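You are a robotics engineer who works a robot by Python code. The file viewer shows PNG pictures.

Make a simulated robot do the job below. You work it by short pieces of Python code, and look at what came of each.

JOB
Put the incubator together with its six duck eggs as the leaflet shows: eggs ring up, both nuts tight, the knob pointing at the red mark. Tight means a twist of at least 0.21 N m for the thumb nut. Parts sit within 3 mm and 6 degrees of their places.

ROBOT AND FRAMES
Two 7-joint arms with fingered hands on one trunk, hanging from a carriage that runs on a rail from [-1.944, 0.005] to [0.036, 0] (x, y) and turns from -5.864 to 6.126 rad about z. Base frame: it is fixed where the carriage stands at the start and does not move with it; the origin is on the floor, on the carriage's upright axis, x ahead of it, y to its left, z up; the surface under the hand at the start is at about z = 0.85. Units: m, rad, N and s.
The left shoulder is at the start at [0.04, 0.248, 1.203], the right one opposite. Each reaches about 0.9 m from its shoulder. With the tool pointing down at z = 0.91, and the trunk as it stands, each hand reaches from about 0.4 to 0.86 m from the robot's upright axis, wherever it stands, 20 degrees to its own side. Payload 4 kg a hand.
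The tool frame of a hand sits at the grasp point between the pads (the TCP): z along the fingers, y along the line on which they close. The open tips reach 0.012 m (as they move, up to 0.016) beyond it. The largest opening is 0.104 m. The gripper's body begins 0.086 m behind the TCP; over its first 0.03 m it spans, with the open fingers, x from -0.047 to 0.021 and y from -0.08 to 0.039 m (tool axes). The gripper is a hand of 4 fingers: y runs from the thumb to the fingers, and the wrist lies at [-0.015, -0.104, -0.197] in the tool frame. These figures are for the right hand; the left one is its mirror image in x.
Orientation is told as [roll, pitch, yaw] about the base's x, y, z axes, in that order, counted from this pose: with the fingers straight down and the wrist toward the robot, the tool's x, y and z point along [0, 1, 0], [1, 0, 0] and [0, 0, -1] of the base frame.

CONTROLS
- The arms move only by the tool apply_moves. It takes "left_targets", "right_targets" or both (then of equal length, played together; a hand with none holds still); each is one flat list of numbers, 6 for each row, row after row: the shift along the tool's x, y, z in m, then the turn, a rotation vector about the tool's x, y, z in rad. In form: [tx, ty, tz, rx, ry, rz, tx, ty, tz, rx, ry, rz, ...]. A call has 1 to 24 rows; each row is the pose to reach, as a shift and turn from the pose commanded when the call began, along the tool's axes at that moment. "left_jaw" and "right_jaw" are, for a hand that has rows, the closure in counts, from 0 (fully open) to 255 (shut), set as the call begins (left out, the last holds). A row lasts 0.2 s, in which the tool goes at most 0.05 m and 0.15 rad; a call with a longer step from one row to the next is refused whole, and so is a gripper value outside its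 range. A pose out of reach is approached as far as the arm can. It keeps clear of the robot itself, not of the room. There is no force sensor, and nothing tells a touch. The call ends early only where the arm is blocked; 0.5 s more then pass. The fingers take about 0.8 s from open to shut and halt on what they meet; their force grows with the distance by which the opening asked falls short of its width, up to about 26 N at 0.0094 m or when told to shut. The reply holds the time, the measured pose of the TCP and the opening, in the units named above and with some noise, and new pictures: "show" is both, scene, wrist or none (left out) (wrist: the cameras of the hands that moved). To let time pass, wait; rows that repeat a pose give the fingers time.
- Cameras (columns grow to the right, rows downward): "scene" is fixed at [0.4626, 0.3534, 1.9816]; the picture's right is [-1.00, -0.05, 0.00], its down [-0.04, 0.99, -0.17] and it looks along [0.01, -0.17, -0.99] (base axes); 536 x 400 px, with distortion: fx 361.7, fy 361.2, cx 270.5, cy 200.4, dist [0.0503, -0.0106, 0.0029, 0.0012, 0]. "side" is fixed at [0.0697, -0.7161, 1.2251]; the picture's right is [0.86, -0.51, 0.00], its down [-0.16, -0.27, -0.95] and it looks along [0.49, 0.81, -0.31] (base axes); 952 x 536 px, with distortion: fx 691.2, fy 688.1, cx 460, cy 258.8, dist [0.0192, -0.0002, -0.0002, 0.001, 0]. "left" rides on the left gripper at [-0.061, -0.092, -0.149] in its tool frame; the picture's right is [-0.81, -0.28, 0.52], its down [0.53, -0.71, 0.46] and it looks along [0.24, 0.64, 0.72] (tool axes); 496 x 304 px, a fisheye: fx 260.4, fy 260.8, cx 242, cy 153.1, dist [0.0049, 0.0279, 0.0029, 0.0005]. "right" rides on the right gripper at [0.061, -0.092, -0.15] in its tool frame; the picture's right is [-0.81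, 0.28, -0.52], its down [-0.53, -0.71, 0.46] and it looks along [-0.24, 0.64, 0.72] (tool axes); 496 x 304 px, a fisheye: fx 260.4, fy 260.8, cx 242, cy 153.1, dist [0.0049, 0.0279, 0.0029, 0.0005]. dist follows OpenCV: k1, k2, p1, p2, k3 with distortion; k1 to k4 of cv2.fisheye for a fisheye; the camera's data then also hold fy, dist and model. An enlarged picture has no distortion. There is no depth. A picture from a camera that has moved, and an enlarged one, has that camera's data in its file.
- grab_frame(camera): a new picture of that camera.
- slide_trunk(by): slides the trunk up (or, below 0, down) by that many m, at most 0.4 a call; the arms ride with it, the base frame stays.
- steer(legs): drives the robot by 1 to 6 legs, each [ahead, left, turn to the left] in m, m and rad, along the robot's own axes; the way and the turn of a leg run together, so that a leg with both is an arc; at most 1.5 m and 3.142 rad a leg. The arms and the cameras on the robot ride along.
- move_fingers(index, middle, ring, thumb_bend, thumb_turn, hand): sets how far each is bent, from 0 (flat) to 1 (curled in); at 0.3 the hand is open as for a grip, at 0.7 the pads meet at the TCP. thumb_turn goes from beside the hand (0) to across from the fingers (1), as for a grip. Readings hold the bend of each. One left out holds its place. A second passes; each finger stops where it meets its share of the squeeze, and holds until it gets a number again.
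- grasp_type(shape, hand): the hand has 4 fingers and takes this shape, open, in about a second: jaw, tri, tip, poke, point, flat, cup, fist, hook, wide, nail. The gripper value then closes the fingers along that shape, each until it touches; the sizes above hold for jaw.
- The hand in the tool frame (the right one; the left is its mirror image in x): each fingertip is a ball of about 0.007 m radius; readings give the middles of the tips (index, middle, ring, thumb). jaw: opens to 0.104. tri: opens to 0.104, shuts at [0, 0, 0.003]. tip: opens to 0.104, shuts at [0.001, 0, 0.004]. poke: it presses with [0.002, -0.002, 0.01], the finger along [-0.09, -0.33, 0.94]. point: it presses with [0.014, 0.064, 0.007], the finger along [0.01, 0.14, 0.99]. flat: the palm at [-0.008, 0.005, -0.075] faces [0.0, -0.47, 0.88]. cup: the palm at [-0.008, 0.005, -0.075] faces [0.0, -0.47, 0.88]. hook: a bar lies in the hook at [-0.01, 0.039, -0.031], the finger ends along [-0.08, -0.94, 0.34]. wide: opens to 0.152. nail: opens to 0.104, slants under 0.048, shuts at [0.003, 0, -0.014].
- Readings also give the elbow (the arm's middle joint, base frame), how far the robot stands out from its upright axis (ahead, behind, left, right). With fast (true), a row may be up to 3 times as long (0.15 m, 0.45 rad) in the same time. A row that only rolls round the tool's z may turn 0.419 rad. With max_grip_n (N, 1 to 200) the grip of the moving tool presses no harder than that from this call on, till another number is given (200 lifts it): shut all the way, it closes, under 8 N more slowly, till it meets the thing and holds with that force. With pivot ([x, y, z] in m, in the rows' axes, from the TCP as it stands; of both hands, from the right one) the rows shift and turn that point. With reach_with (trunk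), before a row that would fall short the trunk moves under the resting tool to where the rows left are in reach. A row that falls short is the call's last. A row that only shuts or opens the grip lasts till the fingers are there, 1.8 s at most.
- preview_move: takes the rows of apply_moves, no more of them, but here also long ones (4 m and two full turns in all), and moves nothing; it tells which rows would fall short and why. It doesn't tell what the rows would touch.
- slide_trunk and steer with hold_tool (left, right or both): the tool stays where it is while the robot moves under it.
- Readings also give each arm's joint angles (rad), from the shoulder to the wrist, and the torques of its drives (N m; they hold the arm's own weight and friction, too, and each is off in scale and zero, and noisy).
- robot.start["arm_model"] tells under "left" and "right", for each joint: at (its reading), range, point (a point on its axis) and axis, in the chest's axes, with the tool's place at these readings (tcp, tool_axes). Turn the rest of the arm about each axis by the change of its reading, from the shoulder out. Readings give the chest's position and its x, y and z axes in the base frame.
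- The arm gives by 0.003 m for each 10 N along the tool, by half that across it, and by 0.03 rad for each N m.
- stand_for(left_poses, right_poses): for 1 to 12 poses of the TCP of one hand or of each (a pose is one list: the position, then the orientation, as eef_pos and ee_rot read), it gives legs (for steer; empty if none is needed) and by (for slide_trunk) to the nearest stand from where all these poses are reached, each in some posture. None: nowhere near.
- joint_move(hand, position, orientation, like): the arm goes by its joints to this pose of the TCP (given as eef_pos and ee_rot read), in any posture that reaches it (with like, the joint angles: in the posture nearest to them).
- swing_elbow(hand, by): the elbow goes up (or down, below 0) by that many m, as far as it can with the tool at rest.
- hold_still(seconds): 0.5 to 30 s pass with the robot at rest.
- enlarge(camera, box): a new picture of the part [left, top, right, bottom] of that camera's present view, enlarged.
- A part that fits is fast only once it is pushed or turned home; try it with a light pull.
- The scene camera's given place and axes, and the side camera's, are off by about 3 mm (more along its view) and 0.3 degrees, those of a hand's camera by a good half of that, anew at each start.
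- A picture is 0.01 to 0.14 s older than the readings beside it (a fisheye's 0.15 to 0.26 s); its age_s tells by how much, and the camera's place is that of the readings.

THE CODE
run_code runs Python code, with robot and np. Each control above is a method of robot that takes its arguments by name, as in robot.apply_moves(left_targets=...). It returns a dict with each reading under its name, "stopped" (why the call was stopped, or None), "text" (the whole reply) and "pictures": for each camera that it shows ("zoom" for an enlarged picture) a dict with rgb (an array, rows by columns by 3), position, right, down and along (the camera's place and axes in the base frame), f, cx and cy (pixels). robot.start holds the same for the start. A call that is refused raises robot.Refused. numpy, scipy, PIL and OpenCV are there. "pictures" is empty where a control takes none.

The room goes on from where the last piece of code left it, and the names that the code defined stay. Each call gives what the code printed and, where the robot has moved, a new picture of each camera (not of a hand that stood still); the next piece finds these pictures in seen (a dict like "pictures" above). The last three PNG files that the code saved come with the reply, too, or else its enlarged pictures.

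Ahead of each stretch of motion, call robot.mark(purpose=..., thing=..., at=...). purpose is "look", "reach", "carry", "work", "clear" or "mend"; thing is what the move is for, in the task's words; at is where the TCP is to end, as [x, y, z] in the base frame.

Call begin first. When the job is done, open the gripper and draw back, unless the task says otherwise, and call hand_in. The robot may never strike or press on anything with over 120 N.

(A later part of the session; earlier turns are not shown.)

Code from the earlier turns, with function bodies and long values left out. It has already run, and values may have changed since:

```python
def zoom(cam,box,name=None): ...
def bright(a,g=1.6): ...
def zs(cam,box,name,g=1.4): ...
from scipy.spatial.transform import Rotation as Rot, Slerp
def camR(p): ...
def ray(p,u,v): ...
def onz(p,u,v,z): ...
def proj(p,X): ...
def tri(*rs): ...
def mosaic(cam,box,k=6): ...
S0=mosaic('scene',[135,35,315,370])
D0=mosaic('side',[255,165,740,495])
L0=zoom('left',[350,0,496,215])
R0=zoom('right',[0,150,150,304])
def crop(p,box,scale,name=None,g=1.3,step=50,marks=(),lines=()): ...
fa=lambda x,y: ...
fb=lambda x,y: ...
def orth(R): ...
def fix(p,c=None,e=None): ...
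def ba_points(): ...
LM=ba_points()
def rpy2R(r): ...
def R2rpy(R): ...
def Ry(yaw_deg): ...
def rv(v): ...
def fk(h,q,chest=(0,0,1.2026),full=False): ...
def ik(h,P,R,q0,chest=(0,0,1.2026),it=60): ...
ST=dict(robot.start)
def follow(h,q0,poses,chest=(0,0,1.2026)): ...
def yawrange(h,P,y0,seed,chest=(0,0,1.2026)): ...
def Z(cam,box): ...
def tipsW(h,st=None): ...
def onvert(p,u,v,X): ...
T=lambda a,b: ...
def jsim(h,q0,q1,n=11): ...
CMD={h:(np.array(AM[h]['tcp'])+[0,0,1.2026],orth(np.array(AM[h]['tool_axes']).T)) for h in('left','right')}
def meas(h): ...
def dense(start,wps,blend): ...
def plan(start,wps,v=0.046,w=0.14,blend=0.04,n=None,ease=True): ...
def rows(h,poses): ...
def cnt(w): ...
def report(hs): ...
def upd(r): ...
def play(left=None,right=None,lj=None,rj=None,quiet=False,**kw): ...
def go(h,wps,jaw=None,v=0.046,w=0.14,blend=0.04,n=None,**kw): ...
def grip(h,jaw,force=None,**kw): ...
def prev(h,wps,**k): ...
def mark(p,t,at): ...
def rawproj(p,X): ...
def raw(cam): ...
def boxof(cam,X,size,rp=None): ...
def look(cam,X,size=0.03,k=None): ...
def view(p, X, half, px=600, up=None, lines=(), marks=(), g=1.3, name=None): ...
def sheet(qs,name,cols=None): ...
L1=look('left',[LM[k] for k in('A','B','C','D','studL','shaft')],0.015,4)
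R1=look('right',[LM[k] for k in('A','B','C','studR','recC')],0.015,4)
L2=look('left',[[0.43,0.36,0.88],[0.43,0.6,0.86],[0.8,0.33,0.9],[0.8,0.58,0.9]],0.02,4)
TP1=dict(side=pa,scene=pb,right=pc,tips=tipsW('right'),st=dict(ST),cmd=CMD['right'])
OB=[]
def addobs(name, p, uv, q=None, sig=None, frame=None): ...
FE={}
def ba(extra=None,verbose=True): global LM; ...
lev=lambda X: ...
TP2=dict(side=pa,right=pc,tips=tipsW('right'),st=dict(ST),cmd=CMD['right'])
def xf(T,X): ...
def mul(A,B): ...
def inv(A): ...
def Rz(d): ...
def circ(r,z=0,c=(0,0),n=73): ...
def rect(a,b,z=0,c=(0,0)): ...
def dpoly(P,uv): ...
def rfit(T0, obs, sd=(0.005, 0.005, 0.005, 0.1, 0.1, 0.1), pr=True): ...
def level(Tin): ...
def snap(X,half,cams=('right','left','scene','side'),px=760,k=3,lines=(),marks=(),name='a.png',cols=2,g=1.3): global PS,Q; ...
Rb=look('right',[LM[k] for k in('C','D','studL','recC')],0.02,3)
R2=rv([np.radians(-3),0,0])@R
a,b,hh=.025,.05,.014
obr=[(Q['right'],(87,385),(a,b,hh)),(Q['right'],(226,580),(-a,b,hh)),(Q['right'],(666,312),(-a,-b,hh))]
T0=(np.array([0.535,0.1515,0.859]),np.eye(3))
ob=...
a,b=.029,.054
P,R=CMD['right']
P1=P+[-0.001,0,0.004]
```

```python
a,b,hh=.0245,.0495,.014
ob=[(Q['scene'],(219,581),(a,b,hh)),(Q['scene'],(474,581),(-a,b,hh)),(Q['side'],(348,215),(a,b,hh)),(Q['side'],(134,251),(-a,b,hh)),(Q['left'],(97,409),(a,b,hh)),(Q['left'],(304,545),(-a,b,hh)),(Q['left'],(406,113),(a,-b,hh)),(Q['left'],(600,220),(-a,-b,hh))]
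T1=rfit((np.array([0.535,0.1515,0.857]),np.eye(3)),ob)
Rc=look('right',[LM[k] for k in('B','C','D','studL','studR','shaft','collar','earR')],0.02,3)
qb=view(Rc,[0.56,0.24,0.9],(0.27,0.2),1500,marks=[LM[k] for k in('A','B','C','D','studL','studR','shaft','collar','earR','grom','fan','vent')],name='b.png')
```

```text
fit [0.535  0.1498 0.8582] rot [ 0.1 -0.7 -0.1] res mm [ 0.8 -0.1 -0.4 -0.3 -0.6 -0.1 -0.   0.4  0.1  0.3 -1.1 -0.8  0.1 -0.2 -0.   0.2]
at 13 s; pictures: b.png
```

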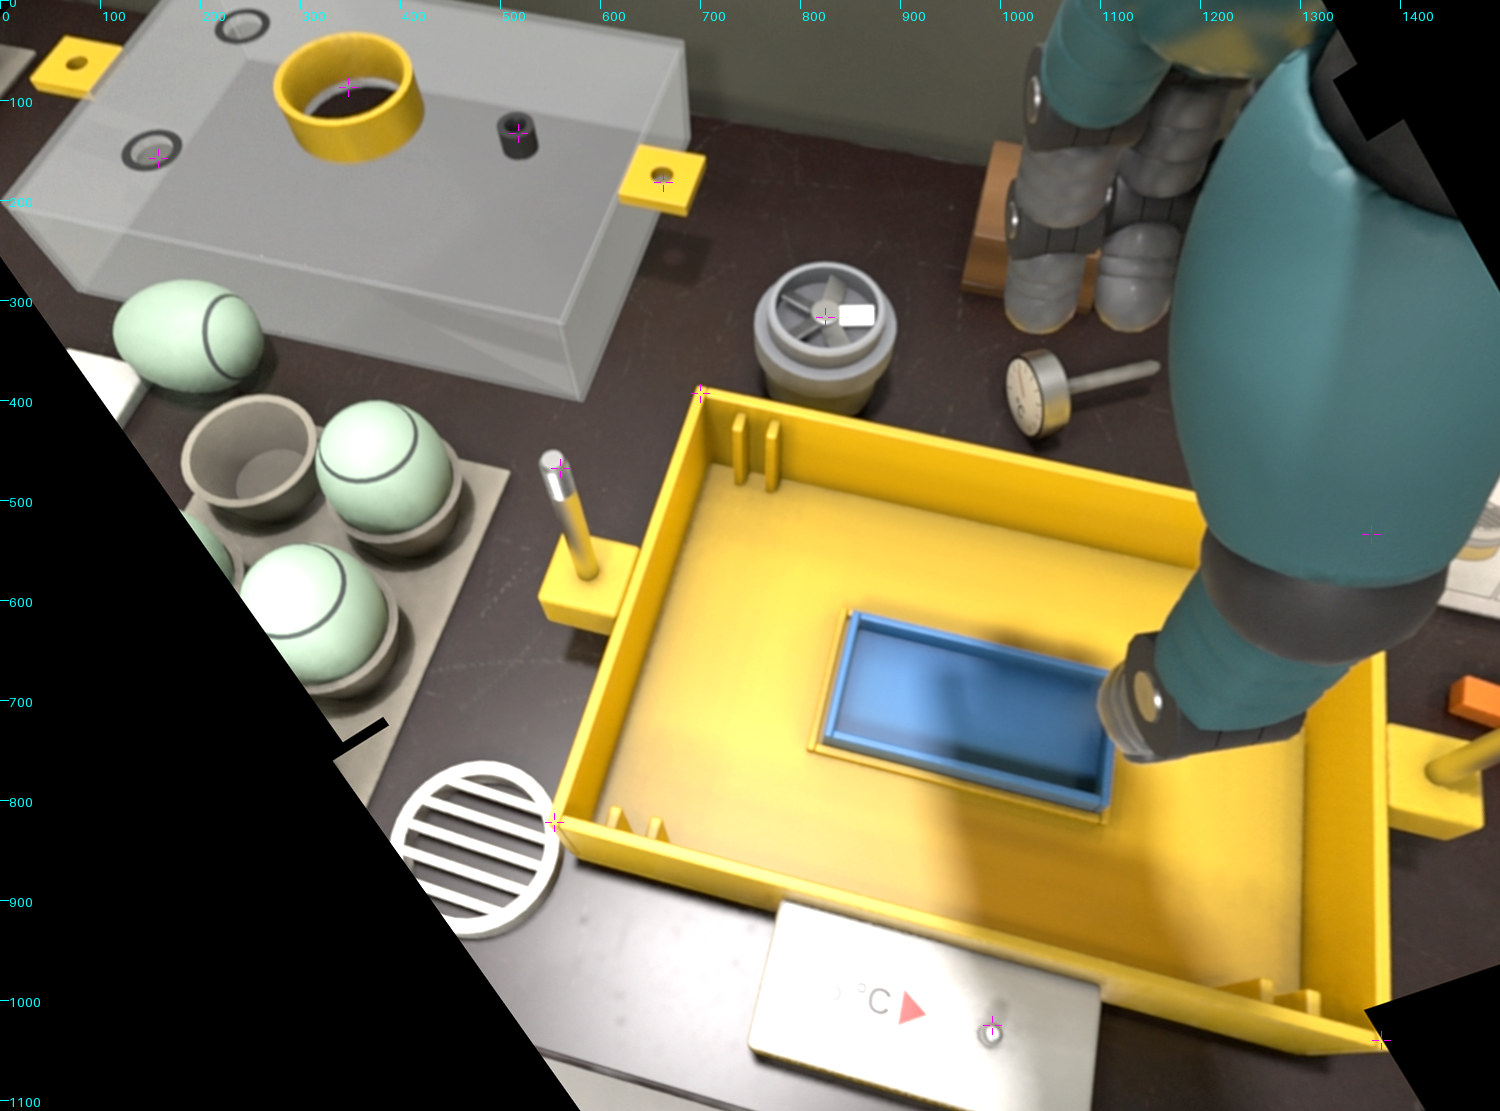

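```python
for k,uv in(('C',(699,385)),('D',(551,822)),('studL',(552,459)),('shaft',(990,1034)),('collar',(344,79)),('grom',(516,124)),('earR',(662,174)),('earL',(77,63)),('vent',(152,150)),('fan',(825,312))): addobs(k,Rc,uv,qb)
for st,p in((TP1['st'],TP1['right']),(TP2['st'],TP2['right']),(ST,Rc),(robot.start,R1)):
    P,R=np.array(st['right_eef_pos']),rpy2R(st['right_ee_rot']); print(R.T@(p['position']-P),Rot.from_matrix(R.T@orth(camR(p))).as_rotvec(), fk('right',st['right_joint angles'],st['chest position'])[0]-P)
import inspect
src=inspect.getsource(ba) if False else None
ba(lev)
for k in('A','B','C','D','studL','studR','shaft','earR','earL','collar'): print(k,LM[k])
for k,v in FE.items(): print(k[0],np.round(k[1],2),v)
```

```text
[ 0.0624 -0.0926 -0.1518] [-0.5807  0.8425  2.4877] [ 0.0008 -0.0001  0.0013]
[ 0.0619 -0.0927 -0.1503] [-0.58    0.8431  2.487 ] [ 0.0005 -0.0002 -0.0005]
[ 0.063  -0.0914 -0.1505] [-0.5864  0.8438  2.4867] [-0.0012  0.0008  0.0003]
[ 0.0633 -0.0922 -0.1502] [-0.582   0.8405  2.4865] [-0.0006 -0.0001 -0.0004]
rms 1.1450444618327007 bad [('tray3', ('right', (np.float64(0.6058), np.float64(-0.2169), np.float64(1.058))), np.float64(3.1)), ('studL', ('right', (np.float64(0.3963), np.float64(0.196), np.float64(1.2302))), np.float64(3.6)), ('shaft', ('right', (np.float64(0.3963), np.float64(0.196), np.float64(1.2302))), np.float64(3.3))]
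scene [-0.0014 -0.0033 -0.0047 -0.0001 -0.0047  0.0038]
side [ 0.0011  0.0021  0.0005  0.0022 -0.0021 -0.0014]
left [-0.0015  0.0016  0.0031  0.0002 -0.0032  0.0015]
right [-0.0004 -0.0019 -0.0016  0.002   0.0016  0.0006]
th1 [0.3 0.7 1.5]; ix1 [ 1.  -2.5  1.7]; md1 [ 0.4 -2.8  2.1]; th0 [-0.9  0.6 -1.3]; ix0 [-0.5  0.4 -0.8]; md0 [-0.2  0.2 -1.6]; rg0 [-0.4  0.3 -1.7]; 
sd A [0.0007 0.0007 0.001 ]
A [0.4508 0.0259 0.9051]
B [0.6204 0.0259 0.905 ]
C [0.621  0.2755 0.905 ]
D [0.4513 0.2762 0.9053]
studL [0.5361 0.291  0.9767]
studR [0.535  0.0107 0.9766]
shaft [0.4274 0.1333 0.8987]
earR [0.7237 0.3205 0.9063]
earL [0.7247 0.601  0.9067]
collar [0.7238 0.4604 0.9267]
left [0.33 0.41 1.28] [ 0.0001 -0.0003 -0.0002  0.0014  0.0005 -0.0005]
right [0.54 0.01 1.34] [ 0.0004  0.0002  0.0005  0.001   0.0008 -0.002 ]
right [ 0.61 -0.22  1.06] [ 0.0008 -0.0007 -0.0009 -0.0003  0.0021  0.0009]
right [0.44 0.21 1.03] [-0.0009 -0.0005 -0.0015  0.0006 -0.0017  0.0035]
left [0.33 0.41 1.28] [-0.0003  0.0005  0.0003 -0.0013 -0.0013  0.0009]
right [0.4  0.2  1.23] [-0.0004  0.0007  0.0023 -0.0008 -0.0007 -0.0016]
at 13 s; pictures: none, as the robot has not moved
```

```python
def fe(p):
    fr=(p['cam'],tuple(np.round(p['position'],4)))
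    if fr in FE: p['e']=FE[fr]
    return p
for p in(L0,L1,L2,R0,R1,Rb,Rc): fe(p)
s,d=fix(S0),fix(D0)
fb2=lambda x,y:(430+x/2.6,1540+y/2.6); fc=lambda x,y:(x/2.4,200+y/2.4)
X,e=tri(ray(s,*fb2(1223,944)),ray(d,*fc(132,380))); print('rail2 corner',X,e, onvert(d,*fc(134,421),X))
zr=X[2]
for nm,uv in dict(r2_xp_yp=(383,903),r2_xp_ym=(398,684),r2_xm_yp=(1223,944),n1a=(588,690),n1b=(585,782),n1c=(659,785),n2b=(962,799),n2c=(1034,802),r1_xp_yp=(245,585),r1_n=(448,377),r1_nb=(444,465),r1_nc=(518,468),r1_mid=(766,608)).items(): print(nm,onz(s,*fb2(*uv),zr))
print('table',onvert(d,*fb(1088,741),LM['tray1']), onvert(d,*fa(634,884),LM['A']))
fg=lambda x,y:(500+x/3.5,680+y/3.5)
Rbq=view(Rb,[0.61,0.25,0.885],0.035,700); Rcq=view(R1,[0.46,0.05,0.885],0.035,700); Dq=view(D0,[0.61,0.25,0.885],0.035,700); Sq=view(S0,[0.61,0.25,0.89],0.035,700)
sheet([Rbq,Dq,Sq,view(S0,[0.46,0.05,0.89],0.035,700)],'a.png',2)
```

```text
rail2 corner [0.4143 0.6219 0.8588] [0.00027913673687174166, 0.000279136736871832] [0.4143 0.6219 0.8529]
r2_xp_yp [0.5744 0.6215 0.8588]
r2_xp_ym [0.5739 0.5817 0.8588]
r2_xm_yp [0.414  0.6219 0.8588]
n1a [0.5374 0.5812 0.8588]
n1b [0.537  0.598  0.8588]
n1c [0.5229 0.5979 0.8588]
n2b [0.4648 0.5979 0.8588]
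n2c [0.451  0.5978 0.8588]
r1_xp_yp [0.6044 0.5648 0.8588]
r1_n [0.5676 0.5246 0.8588]
r1_nb [0.5674 0.541  0.8588]
r1_nc [0.5531 0.5409 0.8588]
r1_mid [0.504  0.5647 0.8588]
table [ 0.4946 -0.3384  0.8486] [0.4502 0.0262 0.8527]
at 13 s; pictures: a.png
```

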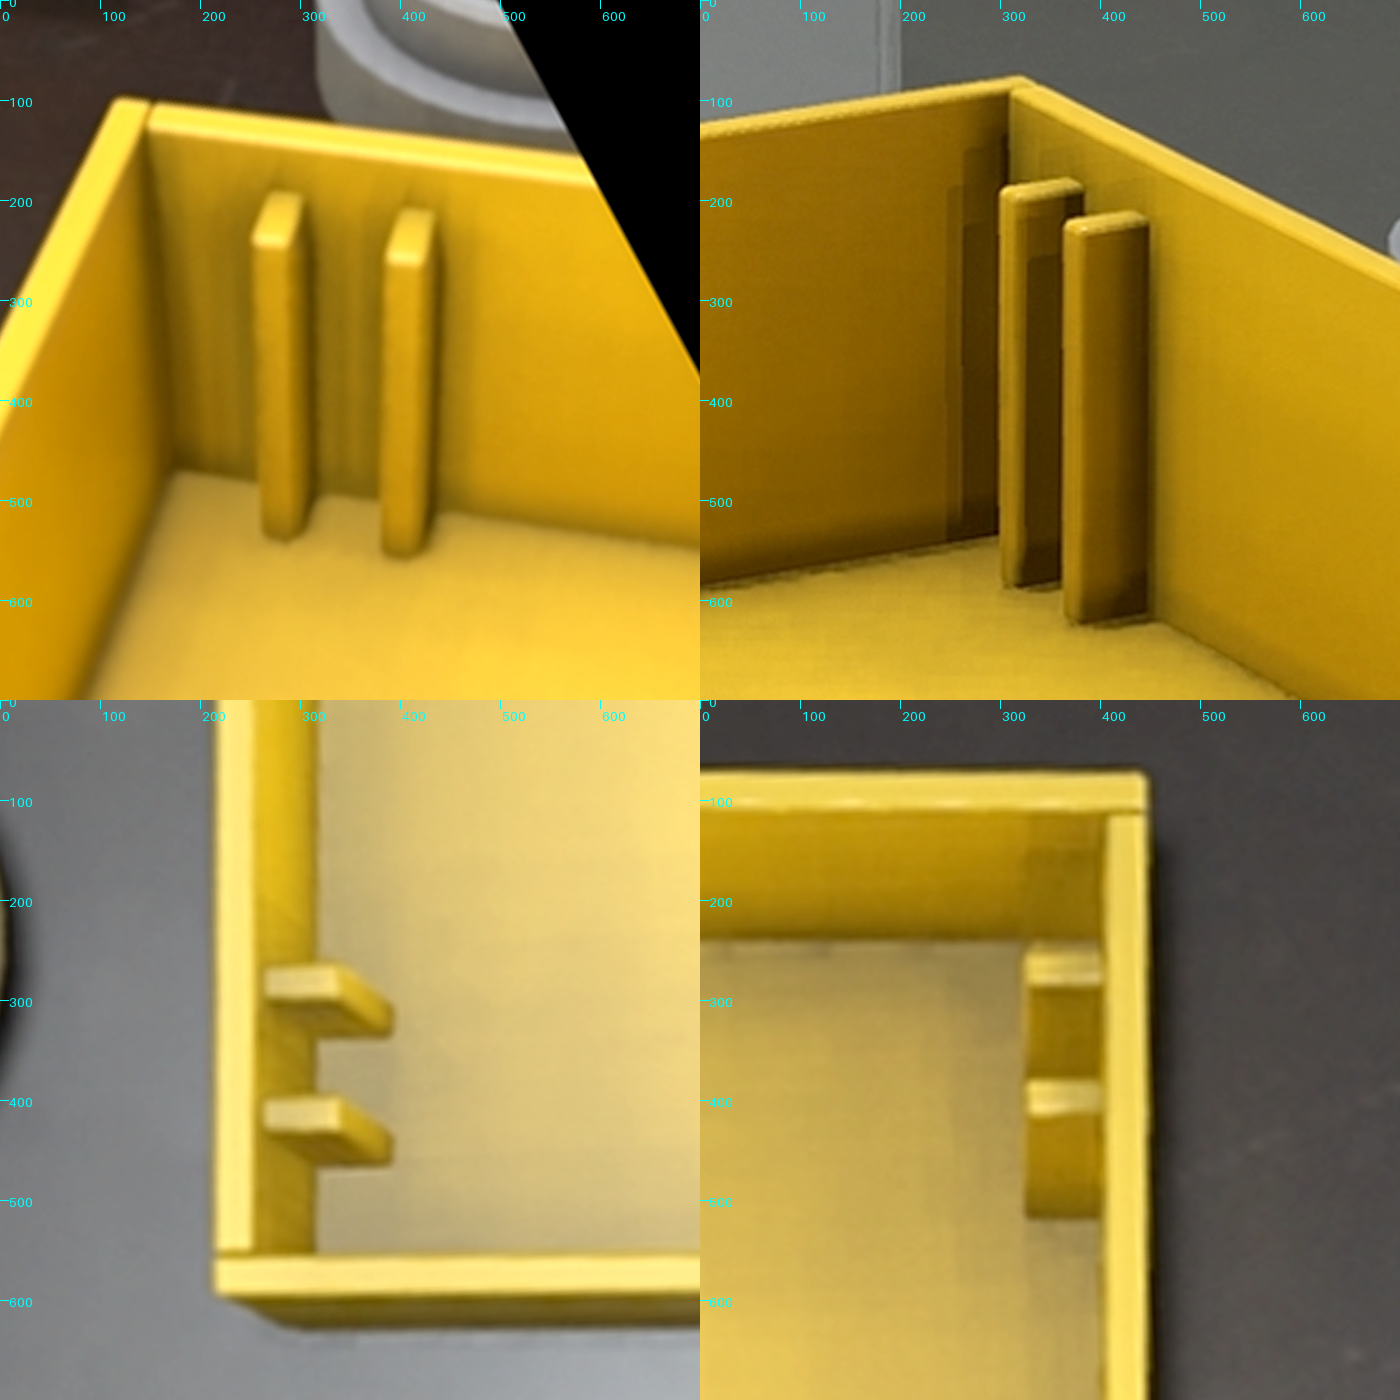

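```python
STAND=[0.0,0.0,0.0,1.2026]
def tolocal(P,R,st): 
    A=Rz(st[2]); return A.T@(np.array(P)-[st[0],st[1],0]),A.T@R
def ik2(h,P,R,q0,st,it=200):
    p,r=tolocal(P,R,st); return ik(h,p,r,q0,(0,0,st[3]),it)
def railR(theta): return rv([-np.radians(theta),0,0])@np.array([[1,0,0],[0,-1,0],[0,0,-1.]]).T   # columns X,U,N
def Lof(Rr): return np.stack([-Rr[:,0],-Rr[:,1],Rr[:,2]],1)
def Rof(Rr): return np.stack([-Rr[:,0],-Rr[:,2],-Rr[:,1]],1)
st=[0.035,0,15,1.2026]
sL=np.array([1.0,0.7,1.5,1.6,1.5,-1.2,0.0]); sR=np.array([1.38,0.3,-1.72,1.45,1.5,-1.13,0.0])
HO=np.array([0.49,0.27,1.07]); Rr=railR(70)
tests=[('left','rail2',(0.494,0.602,0.862),Ry(90)),('left','rail1',(0.524,0.545,0.862),Ry(90)),('left','HO',HO,Lof(Rr)),('left','lid',(0.724,0.46,0.92),Ry(15)),('left','lidon',(0.536,0.151,0.97),Ry(15)),
('left','egg',(0.44,0.37,0.89),Ry(45)),('left','eggto',(0.5,0.09,0.91),Ry(0)),
('right','HO',HO+Rr@[0.058,0.012,0],Rof(Rr)),('right','slotL',(0.594,0.254,0.912),Ry(90)),('right','slotR',(0.594,0.048,0.912),Ry(90)),('right','rackpick',(0.481,-0.143,0.875),Ry(0)),('right','rack',(0.572,0.151,0.9),Ry(0)),('right','knob',(0.435,-0.32,0.86),Ry(-60)),('right','knob',(0.435,-0.32,0.86),Ry(70)),('right','nutL',(0.536,0.291,0.975),Ry(-10)),('right','nutL',(0.536,0.291,0.975),Ry(130))]
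for h,n,P,R in tests:
    q,e=ik2(h,P,R,sL if h=='left' else sR,st); print(h,n,np.round(q,2),round(e,4))
qn=np.array(ST['right_joint angles']); Pw=HO+Rr@[0.058,0.09,0]
q1,e=ik2('right',Pw,Rof(Rr),sR,st); print(Pw,q1,e)
for t in np.linspace(0,1,11):
    P,R,pts,ax=fk('right',qn+(q1-qn)*t,full=True); A=Rz(15); print(round(t,1),A@P+[0.035,0,0],np.round(A@R[:,2],2),np.round(A@(P+R@[0.061,-0.092,-0.15])+[0.035,0,0],2))
print(robot.stand_for(right_poses=[[0.594,0.254,0.912,0,0,1.57],[0.594,0.048,0.912,0,0,1.57]],left_poses=[[0.494,0.602,0.862,0,0,1.57],[0.724,0.46,0.92,0,0,0.26]])['text'])
```

```text
left rail2 [ 0.73 -0.28  0.68  1.44 -1.05 -1.35  0.66] 0.0
left rail1 [ 0.68 -0.31  0.52  1.42 -1.05 -1.44  0.8 ] 0.0
left HO [ 0.89  0.64 -0.5   1.68  1.59 -1.91  2.14] 0.0
left lid [ 1.04 -0.06  0.27  0.8  -0.17 -1.17 -0.16] 0.0
left lidon [ 0.35 -0.37 -0.39  1.92 -0.45 -1.76  0.22] 0.0
left egg [ 0.09 -0.37  0.06  2.18 -0.59 -1.56  0.17] 0.0
left eggto [ 0.12 -0.37 -0.5   1.98 -0.39 -1.6   0.07] 0.0
right HO [ 1.45  0.36 -1.33  1.49  1.68 -0.78 -0.29] 0.0
right slotL [ 1.35  0.15 -1.49  1.08  1.64 -0.92 -0.49] 0.0002
right slotR [ 1.35  0.76 -1.52  1.62  1.74 -0.91 -0.57] 0.0
right rackpick [ 1.34  1.29 -1.83  2.47  0.48 -1.34  1.66] 0.0
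right rack [ 1.47  0.29 -1.74  1.65  0.81 -1.46  1.74] 0.0001
right knob [ 1.51  1.58 -2.09  2.48  0.63 -1.68  2.35] 0.0037
right knob [ 1.38  1.96 -1.88  2.18  1.97 -0.72 -1.09] 0.0
right nutL [ 1.6  -0.2  -1.69  1.15  1.02 -1.61  1.81] 0.0
right nutL [ 1.44 -0.14 -1.37  0.7   1.92 -1.38 -1.24] 0.0
[0.548  0.2392 1.1546] [ 1.5476  0.4149 -1.2694  1.5242  1.7595 -0.889  -0.2578] 9.895773989517703e-06
0.0 [0.4777 0.2841 1.08  ] [ 0.  0. -1.] [0.37 0.29 1.23]
0.1 [0.4022 0.3137 1.0838] [-0.45  0.2  -0.87] [0.37 0.29 1.27]
0.2 [0.3427 0.3381 1.1361] [-0.78  0.39 -0.49] [0.4  0.28 1.3 ]
0.3 [0.3255 0.356  1.2196] [-0.84  0.55  0.03] [0.45 0.26 1.33]
0.4 [0.3604 0.3652 1.3037] [-0.58  0.66  0.49] [0.5  0.25 1.32]
0.5 [0.4368 0.3638 1.358 ] [-0.1  0.7  0.7] [0.54 0.22 1.3 ]
0.6 [0.5274 0.352  1.364 ] [0.41 0.69 0.59] [0.56 0.2  1.26]
0.7 [0.5999 0.3317 1.3231] [0.74 0.64 0.2 ] [0.56 0.17 1.23]
0.8 [0.6295 0.3057 1.2551] [ 0.77  0.56 -0.31] [0.53 0.15 1.22]
0.9 [0.6085 0.2754 1.1898] [ 0.48  0.46 -0.74] [0.5  0.13 1.23]
1.0 [0.548  0.2392 1.1546] [ 0.    0.34 -0.94] [0.49 0.1  1.26]
legs: [[0.0328, -0.0001, 0.0], [0.0, 0.0, 0.262]]
by: -0.1
at 13 s; pictures: scene, side
```

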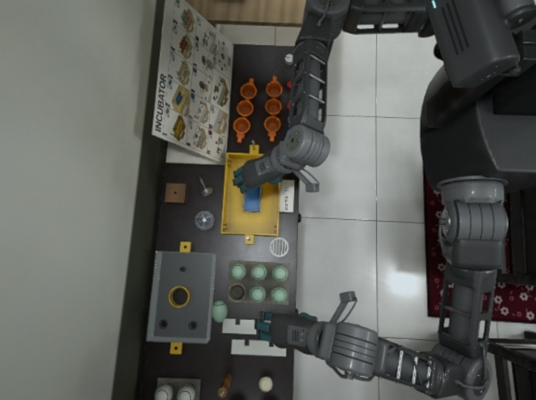

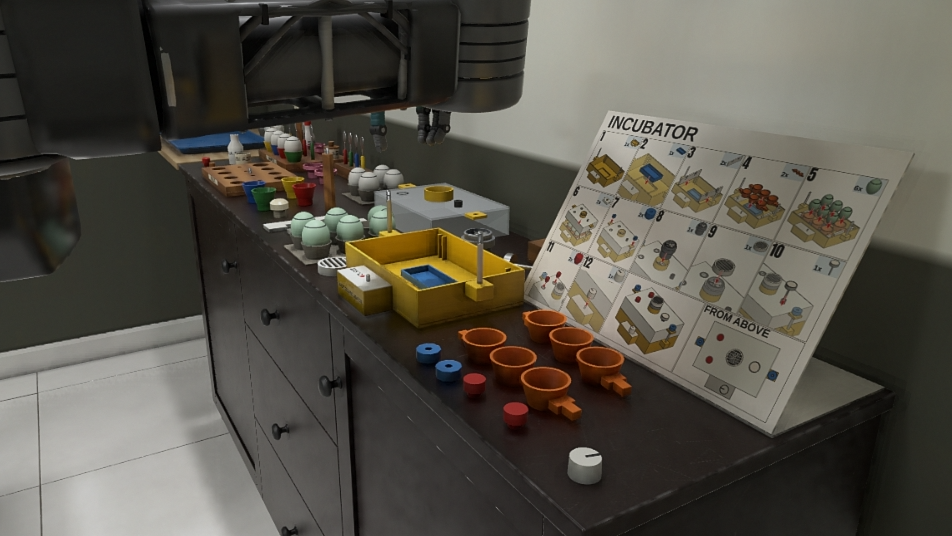

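```python
mark('reach','rails',(0.494,0.602,0.862))
r=robot.steer(legs=[[0.033,-0.004,0.262]]); upd(r); print(r['text'])
def resync(h,pr=True):
    # the commanded pose, from where the preview puts the fingertips for a zero row
    t=robot.preview_move(**{h+'_targets':[0]*6})['text']; l=[x for x in t.split('\n') if x.startswith(h+' fingertips')][0]
    W=np.array(eval(l.split(':',1)[1])); P,R=meas(h); Pc=(W-np.array(ST[h+'_fingertips'])@R.T).mean(0)
    if pr: print(h,'cmd-meas',np.round((Pc-P)*1000,1))
    return Pc,R
x,y,hd=ST['robot x, y, heading']
for h in('left','right'):
    Pc,R=resync(h); pred=(Rz(np.degrees(hd))@CMD[h][0]+[x,y,0],Rz(np.degrees(hd))@CMD[h][1]); print(Pc,pred[0],np.degrees(R2rpy(R)),np.degrees(R2rpy(pred[1])))
```

```text
time: 14.6
left_eef_pos: [0.3224, 0.5658, 1.1351]
left_ee_rot: [-0.001, 0.0, 0.254]
left_width: 0.1038
left_shape: jaw
left_bend: [0.3, 0.3, 0.3, 0.3, 0.97]
left_fingertips: [[-0.0059, 0.0576, 0.0035], [0.0113, 0.0592, 0.0043], [0.0282, 0.0604, 0.0], [0.0001, -0.0592, 0.0022]]
left_joint angles: [-0.188, 1.26, 0.771, 2.098, 1.349, -1.6, 0.298]
left_joint torques: [5.36, 13.33, 6.35, 0.04, -0.14, 0.65, 0.01]
left_elbow: [-0.0631, 0.5616, 1.1203]
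right_eef_pos: [0.4775, 0.2793, 1.0787]
right_ee_rot: [-0.003, -0.005, 0.514]
right_width: 0.0675
right_shape: jaw
right_bend: [0.44, 0.44, 0.45, 0.44, 0.99]
right_fingertips: [[0.0057, 0.0398, 0.0036], [-0.01, 0.0399, 0.004], [-0.0274, 0.0414, 0.0004], [-0.0001, -0.0418, 0.0035]]
right_joint angles: [1.604, 0.031, -1.408, 1.573, -2.157, 1.534, -1.895]
right_joint torques: [18.04, 0.03, 4.31, -0.08, -0.31, -0.23, 0.39]
right_elbow: [0.4417, -0.1285, 1.2198]
trunk travel left (down, up): [-0.325, 0.438]
robot x, y, heading: [0.0319, 0.0032, 0.256]
stands out: [0.575, 0.094, 0.634, 0.309]
chest position: [0.0316, -0.0009, 1.204]
chest axes: [[0.9679, 0.2513, 0.0001], [-0.2513, 0.9679, 0.0], [-0.0001, 0.0, 1.0]]
left cmd-meas [ 1.4 -1.1  0.2]
[0.3238 0.5647 1.1353] [0.3226 0.5693 1.1343] [-0.0573  0.     14.5531] [ 0.0057  0.     14.6162]
right cmd-meas [0.1 0.9 1.3]
[0.4776 0.2802 1.08  ] [0.4751 0.2846 1.08  ] [-0.1719 -0.2865 29.45  ] [ 0.      0.     29.6677]
at 15 s; pictures: scene, right, left, side
```

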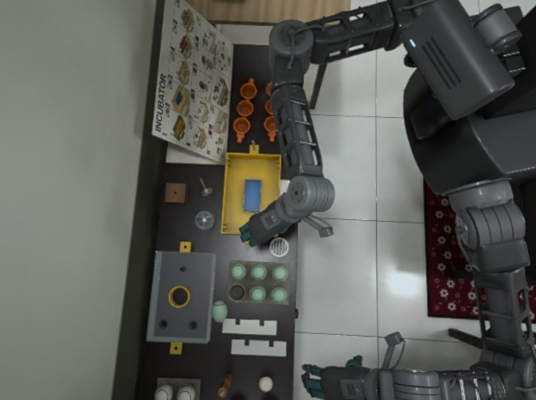

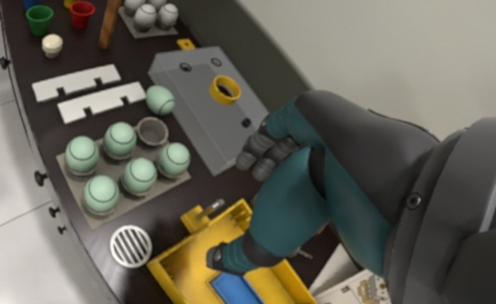

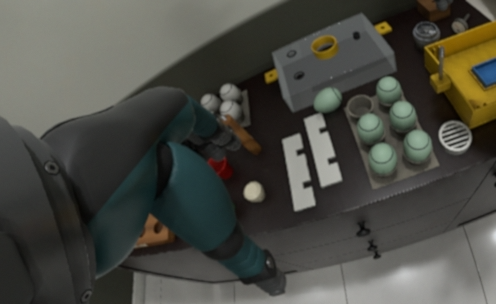

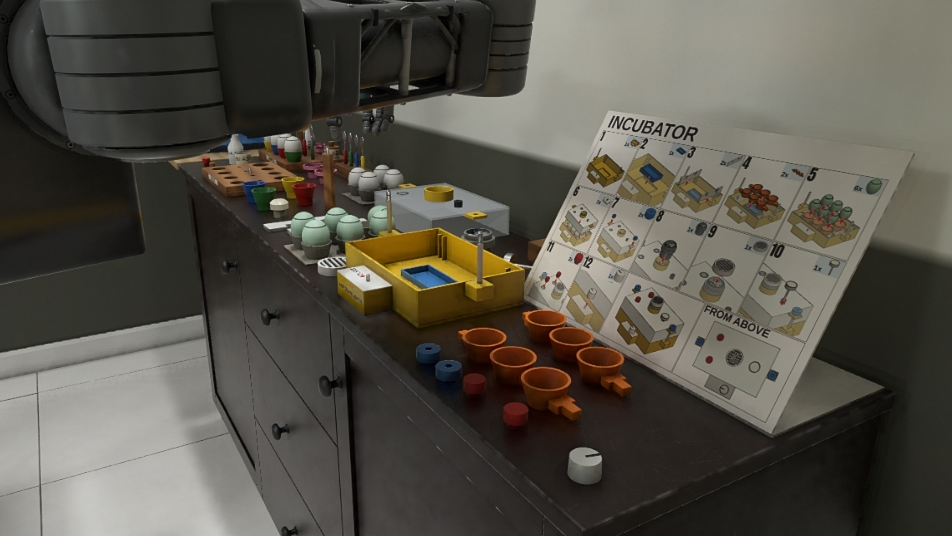

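```python
A=Rz(14.554)
for h in CMD: CMD[h]=(A@CMD[h][0]+[0.0317,-0.0005,0],A@CMD[h][1])
STAND=[0.0317,-0.0005,14.554,1.2026]
L3=look('left',[[0.41,0.62,0.86],[0.6,0.62,0.86],[0.72,0.6,0.9],[0.72,0.32,0.9],[0.45,0.27,0.9],[0.536,0.29,0.977]],0.02,4)
R3=look('right',[[0.41,0.62,0.86],[0.6,0.62,0.86],[0.72,0.6,0.9],[0.72,0.46,0.92],[0.45,0.27,0.9],[0.536,0.29,0.977]],0.02,4)
S1=mosaic('scene',[200,240,300,400])
mk=[LM[k] for k in('C','D','studL','collar','earR','earL','grom','vent')]+[[0.5744,0.6215,0.8588],[0.414,0.6219,0.8588],[0.6044,0.5648,0.8588]]
q3=view(L3,[0.56,0.46,0.88],(0.23,0.18),1500,marks=mk,name='a.png'); q4=view(R3,[0.56,0.46,0.88],(0.2,0.2),1300,marks=mk,name='b.png'); q5=view(S1,[0.52,0.58,0.86],(0.14,0.16),1000,marks=mk,name='c.png')
```

```text
at 15 s; pictures: a.png, b.png, c.png
```

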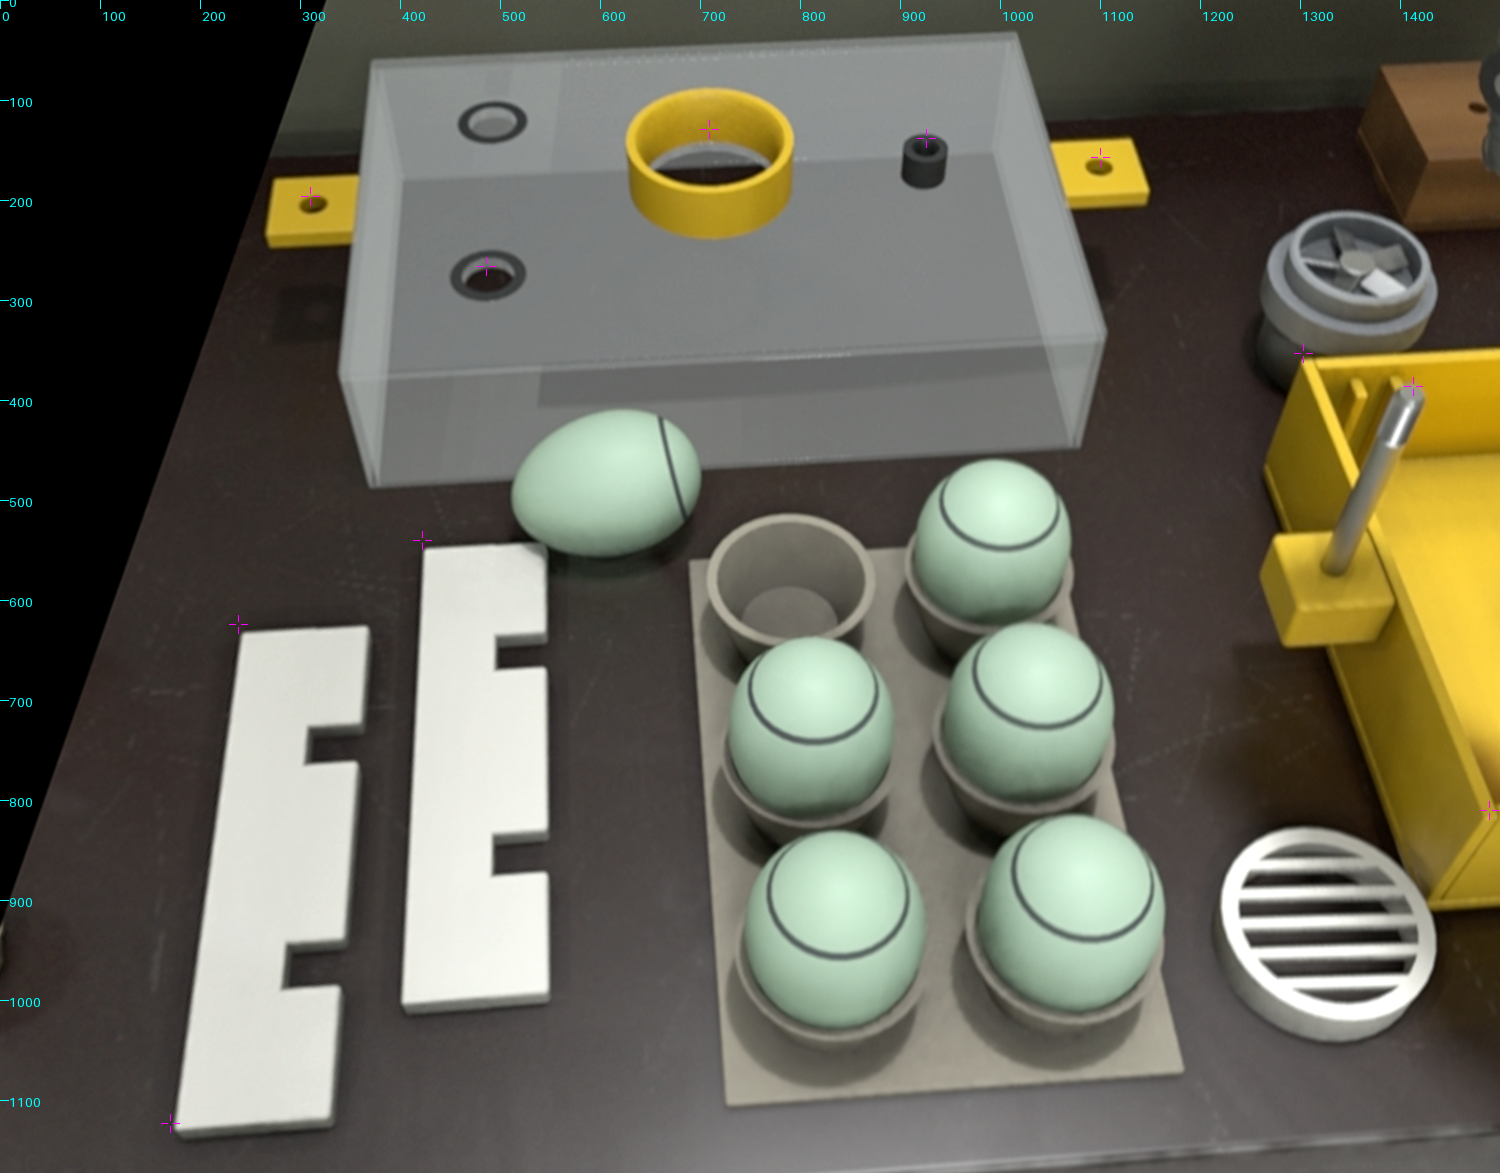

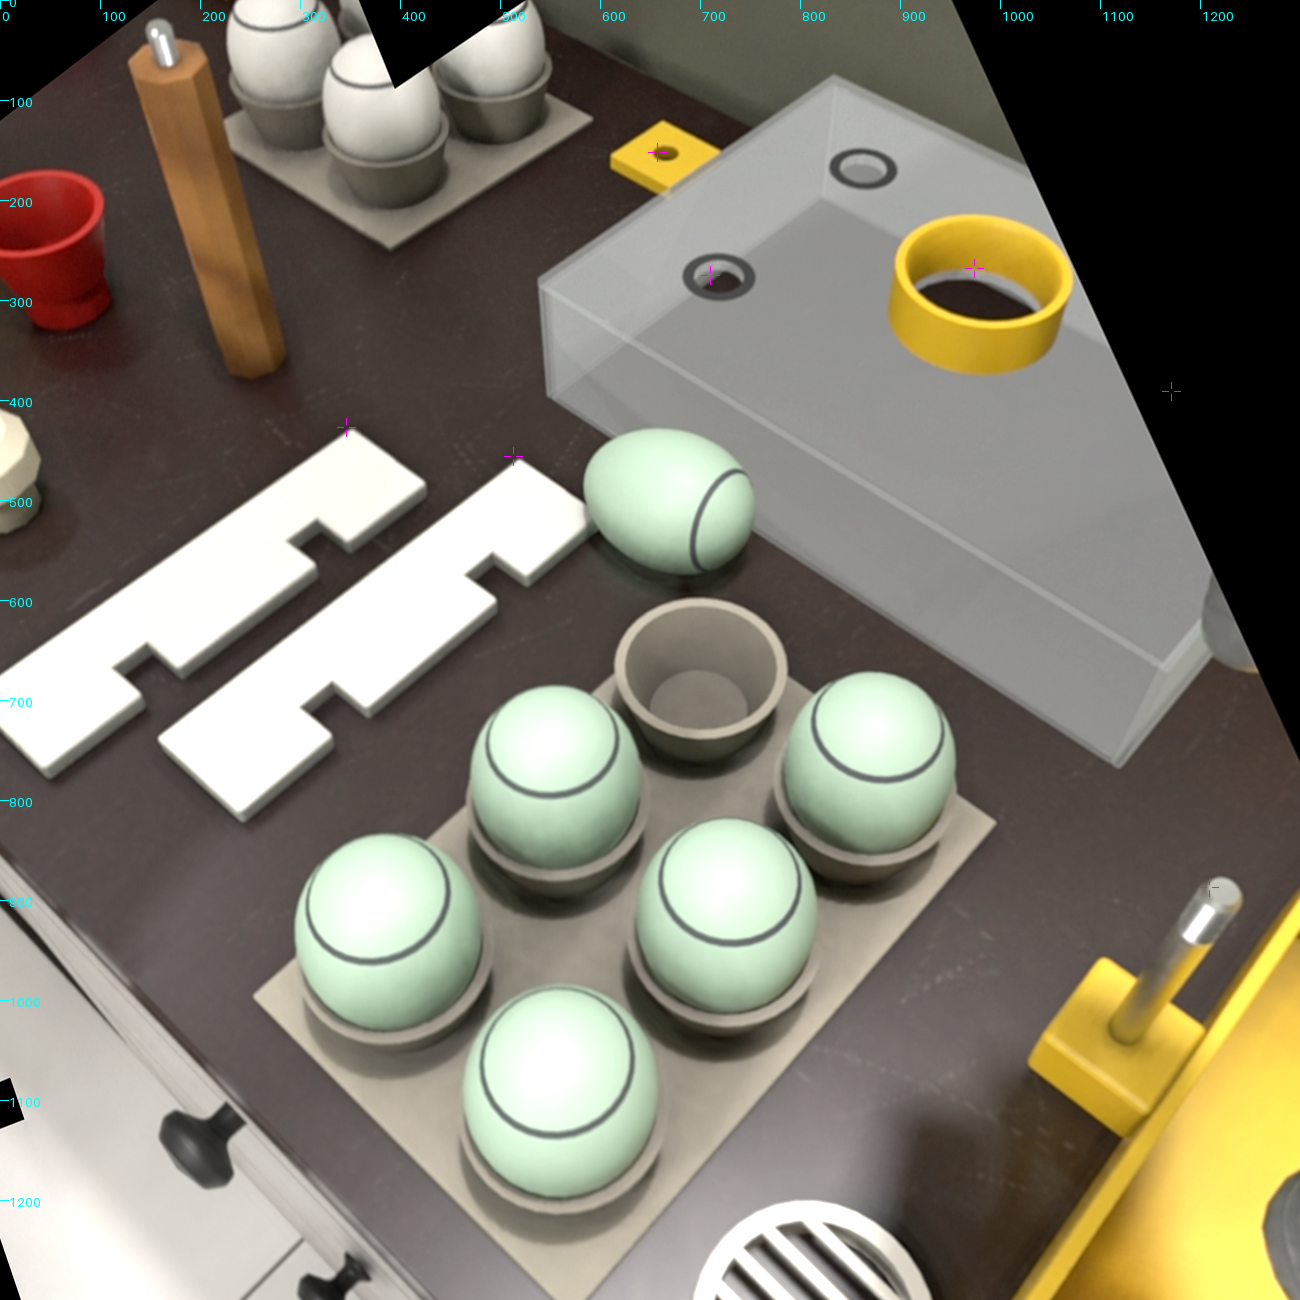

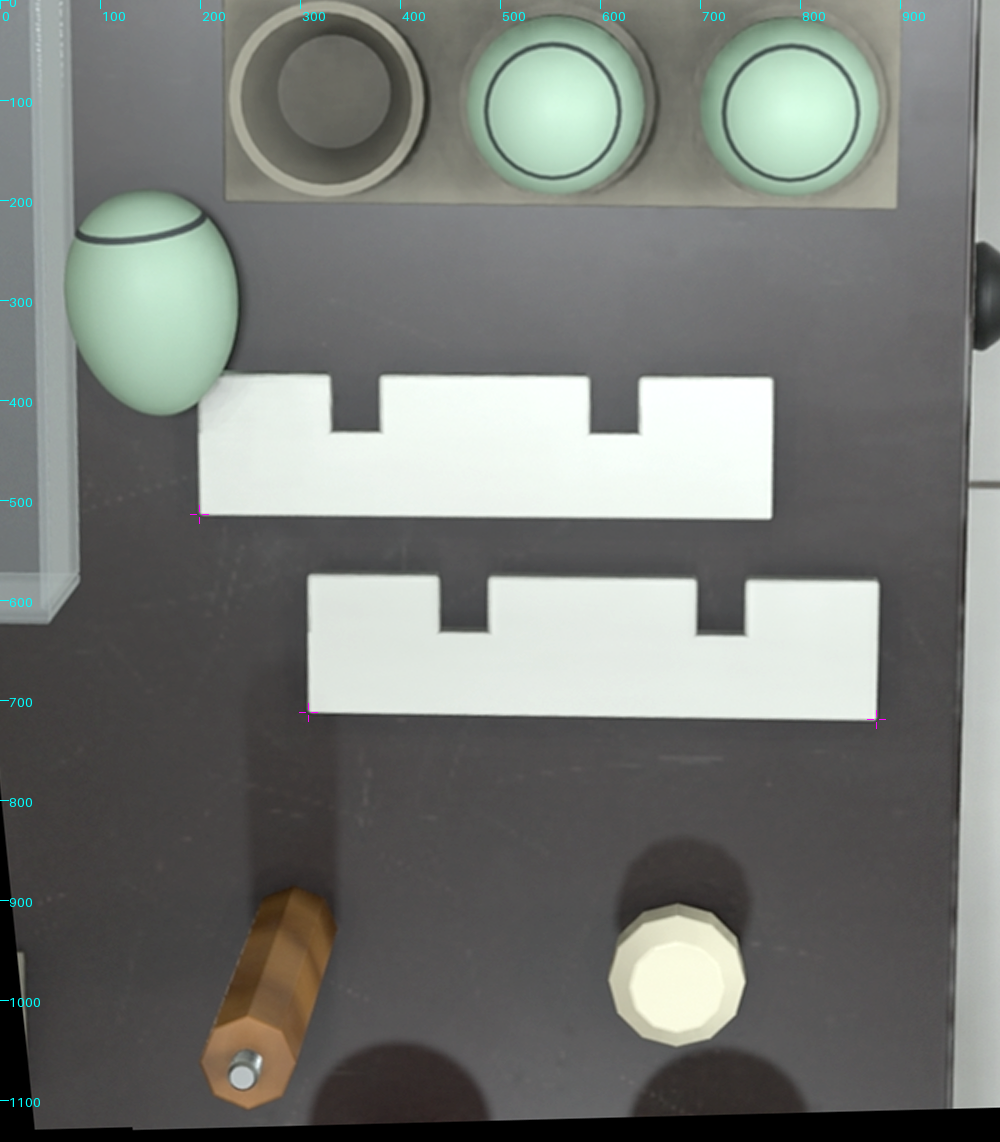

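```python
for k,uv in(('C',(1305,359)),('D',(1492,813)),('studL',(1412,394)),('collar',(710,137)),('grom',(926,146)),('earR',(1099,166)),('earL',(313,203)),('vent',(488,275)),('fan',(1357,262)),('r2a',(241,632)),('r2b',(174,1129)),('r1a',(424,548)),('r1b',(402,1003)),('r1c',(550,992)),('r2d',(370,626)),('cartA',(1184,1069)),('cartB',(726,1104))): addobs(k,L3,uv,q3)
for k,uv in(('studL',(1223,891)),('collar',(983,267)),('earL',(666,153)),('vent',(719,276)),('r2a',(353,428)),('r1a',(520,459)),('r1b',(158,739)),('r1c',(241,815)),('r2d',(427,485)),('cartB',(253,996))): addobs(k,R3,uv,q4)
for k,uv in(('r2a',(308,713)),('r2b',(877,720)),('r1a',(199,515)),('r1b',(772,519)),('r1c',(773,377)),('r2d',(308,574)),('cartB',(897,208))): addobs(k,S1,uv,q5)
addobs('r2b',D0,fc(132,380)); addobs('cartB',D0,fc(427,688)); addobs('cartA',D0,fc(747,966)); addobs('cartA',S0,(926,1356))
lev2=lambda X:lev(X)+[(X['r2a'][2]-X[k][2])/4e-4 for k in('r2b','r1a','r1b','r1c','r2d')]+[(X['nut1'][2]-X['nut2'][2])/4e-4,(X['plug1'][2]-X['plug2'][2])/4e-4,(X['A'][2]-X['C'][2])/3e-4]
ba(lev2)
for k in('A','B','C','D','studL','studR','shaft','earR','earL','collar','r1a','r1b','r1c','r2a','r2b','r2d','cartA','cartB','tray1'): print(k,LM[k])
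s,d=fix(S0),fix(D0)
print('table',onvert(d,*fb(1088,741),LM['tray1']), onvert(d,*fa(634,884),LM['A']),onvert(d,*fc(134,421),LM['r2b']),onvert(d,*fc(747,975),LM['cartA']))
q5=view(S1,[0.52,0.58,0.86],(0.14,0.16),1000); print('post',onz(fix(S1),*proj(fix(S1),onz(q5,290,930,0.85)),0.85),'cream',onz(q5,677,975,0.88))
```

```text
rms 1.0510639237856263 bad [('tray3', ('right', (np.float64(0.6058), np.float64(-0.2169), np.float64(1.058))), np.float64(3.1)), ('knob', ('right', (np.float64(0.6058), np.float64(-0.2169), np.float64(1.058))), np.float64(3.2)), ('studL', ('right', (np.float64(0.3963), np.float64(0.196), np.float64(1.2302))), np.float64(3.5))]
scene [-0.0018 -0.0028 -0.0038  0.0007 -0.0045  0.0039]
side [ 0.0014  0.0019  0.0008  0.0021 -0.002  -0.0016]
left [-0.0013  0.0013  0.0026  0.0015 -0.004   0.0011]
right [-0.0005 -0.0018 -0.0007  0.0028  0.0011  0.0006]
th1 [0.5 0.6 1.6]; ix1 [ 1.1 -2.6  1.7]; md1 [ 0.5 -2.9  2.1]; th0 [-0.7  0.5 -1.3]; ix0 [-0.4  0.3 -0.8]; md0 [-0.1  0.  -1.6]; rg0 [-0.2  0.2 -1.7]; 
sd A [0.0007 0.0007 0.0009]
A [0.4511 0.0257 0.9053]
B [0.6205 0.0256 0.9052]
C [0.6211 0.275  0.9052]
D [0.4516 0.2755 0.9055]
studL [0.5363 0.2905 0.9767]
studR [0.5353 0.0105 0.9767]
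shaft [0.4277 0.133  0.8988]
earR [0.7237 0.32   0.9064]
earL [0.7248 0.6    0.9068]
collar [0.7239 0.4598 0.9269]
r1a [0.6048 0.5643 0.8582]
r1b [0.4444 0.5641 0.8583]
r1c [0.4445 0.5239 0.8581]
r2a [0.5749 0.6211 0.8582]
r2b [0.4145 0.6211 0.8584]
r2d [0.5742 0.5806 0.8581]
cartA [0.4107 0.3544 0.852 ]
cartB [0.4111 0.478  0.8529]
tray1 [ 0.495  -0.3387  0.8634]
table [ 0.4948 -0.3385  0.8488] [0.4505 0.0259 0.8528] [0.4145 0.6211 0.853 ] [0.4107 0.3544 0.8509]
post [0.5811 0.6883 0.85  ] cream [0.4694 0.6909 0.88  ]
at 15 s; pictures: none, as the robot has not moved
```

```python
mark('reach','rail',(0.4945,0.6055,0.862))
r=robot.grasp_type(shape='tri',hand='left'); upd(r); report(['left'])
wp=[((0.47,0.60,1.02),Ry(80)),((0.4945,0.6055,0.95),Ry(90)),((0.4945,0.6055,0.885),Ry(90))]
prev('left',wp)
prev('left',wp+[((0.4945,0.6055,0.862),Ry(90)),((0.4945,0.58,1.0),Ry(90)),(HO,Lof(railR(70)))])
```

```text
left t 15.5 P [0.3221 0.5659 1.1351] rpy [-0.1  0.  14.6] err mm [-1.5  0.9  0.8] deg [-0.06 -0.02  0.05] w 0.1022 q [-0.188, 1.26, 0.771, 2.098, 1.349, -1.6, 0.298]
   tips [[-0.0075, 0.0581, 0.0037], [0.0086, 0.059, 0.0041], [0.0252, -0.0088, -0.0519], [0.0001, -0.0592, 0.0022]] bend [0.31, 0.3, 0.93, 0.3, 0.97] tq [5.63, 12.77, 6.86, 0.15, -0.15, 0.75, -0.03]
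13 every row is in reach
left fingertips at the last pose, as now bent (base frame): [[0.503, 0.663, 0.882], [0.486, 0.664, 0.881], [0.47, 0.597, 0.937], [0.495, 0.546, 0.883]]
24 every row is in reach
left fingertips at the last pose, as now bent (base frame): [[0.498, 0.287, 1.015], [0.481, 0.286, 1.014], [0.465, 0.316, 1.096], [0.49, 0.248, 1.125]]
at 16 s; pictures: scene, side
```

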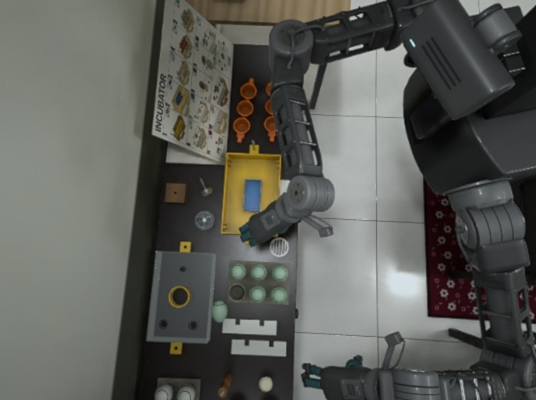

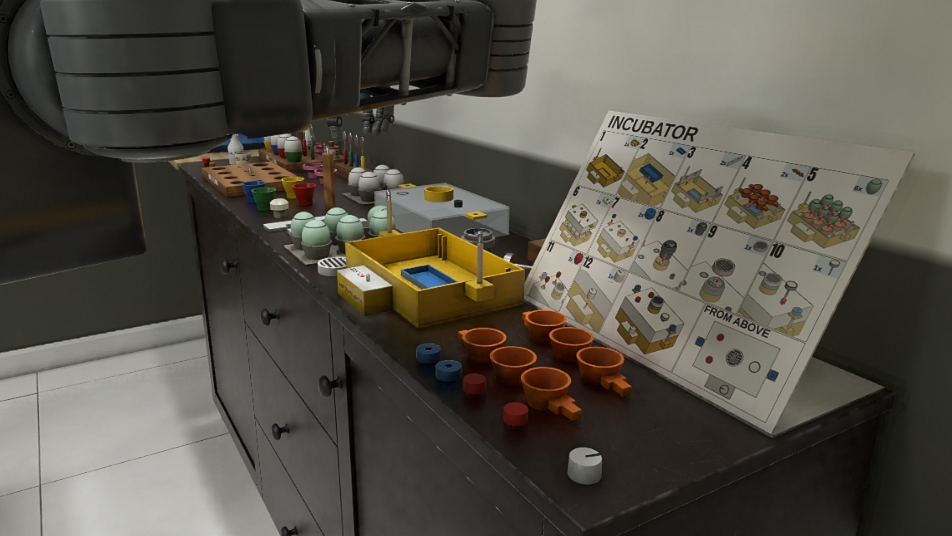

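```python
go('left',[((0.47,0.60,1.02),Ry(80)),((0.4945,0.6055,0.95),Ry(90)),((0.4945,0.6055,0.876),Ry(90))],jaw=cnt(0.048),blend=0.035)
tw=tipsW('left'); print(tw)
snap(np.array([0.4945,0.598,0.862]),0.055,cams=('left','right','scene'),k=4,px=700,marks=tw[[0,1,3]],lines=[rect(.08,.02,0.8582,(0.4945,0.601)),rect(.08,.02,0.8582,(0.5246,0.5441))]);
```

```text
MSG ["left joints allow a turn about the tool's z of: [1.222, -0.175]"]
left t 18.6 P [0.4958 0.6045 0.8766] rpy [ 0.  -0.2 89.9] err mm [ 1.3 -1.   0.6] deg [ 0.17 -0.   -0.1 ] w 0.0478 q [-1.161, 2.423, 0.522, 1.436, 1.354, -1.115, 2.087]
   tips [[-0.0092, 0.0307, 0.0042], [0.0091, 0.0318, 0.0028], [0.0252, -0.0067, -0.0554], [-0.0004, -0.032, 0.0033]] bend [0.51, 0.52, 0.95, 0.51, 1.0] tq [16.55, 2.85, 4.64, -3.69, -0.45, -0.25, -0.07]
[[0.5051 0.6352 0.8725]
 [0.4868 0.6363 0.8739]
 [0.4706 0.5977 0.932 ]
 [0.4961 0.5725 0.8732]]
at 19 s; pictures: scene, left, side, a.png
```

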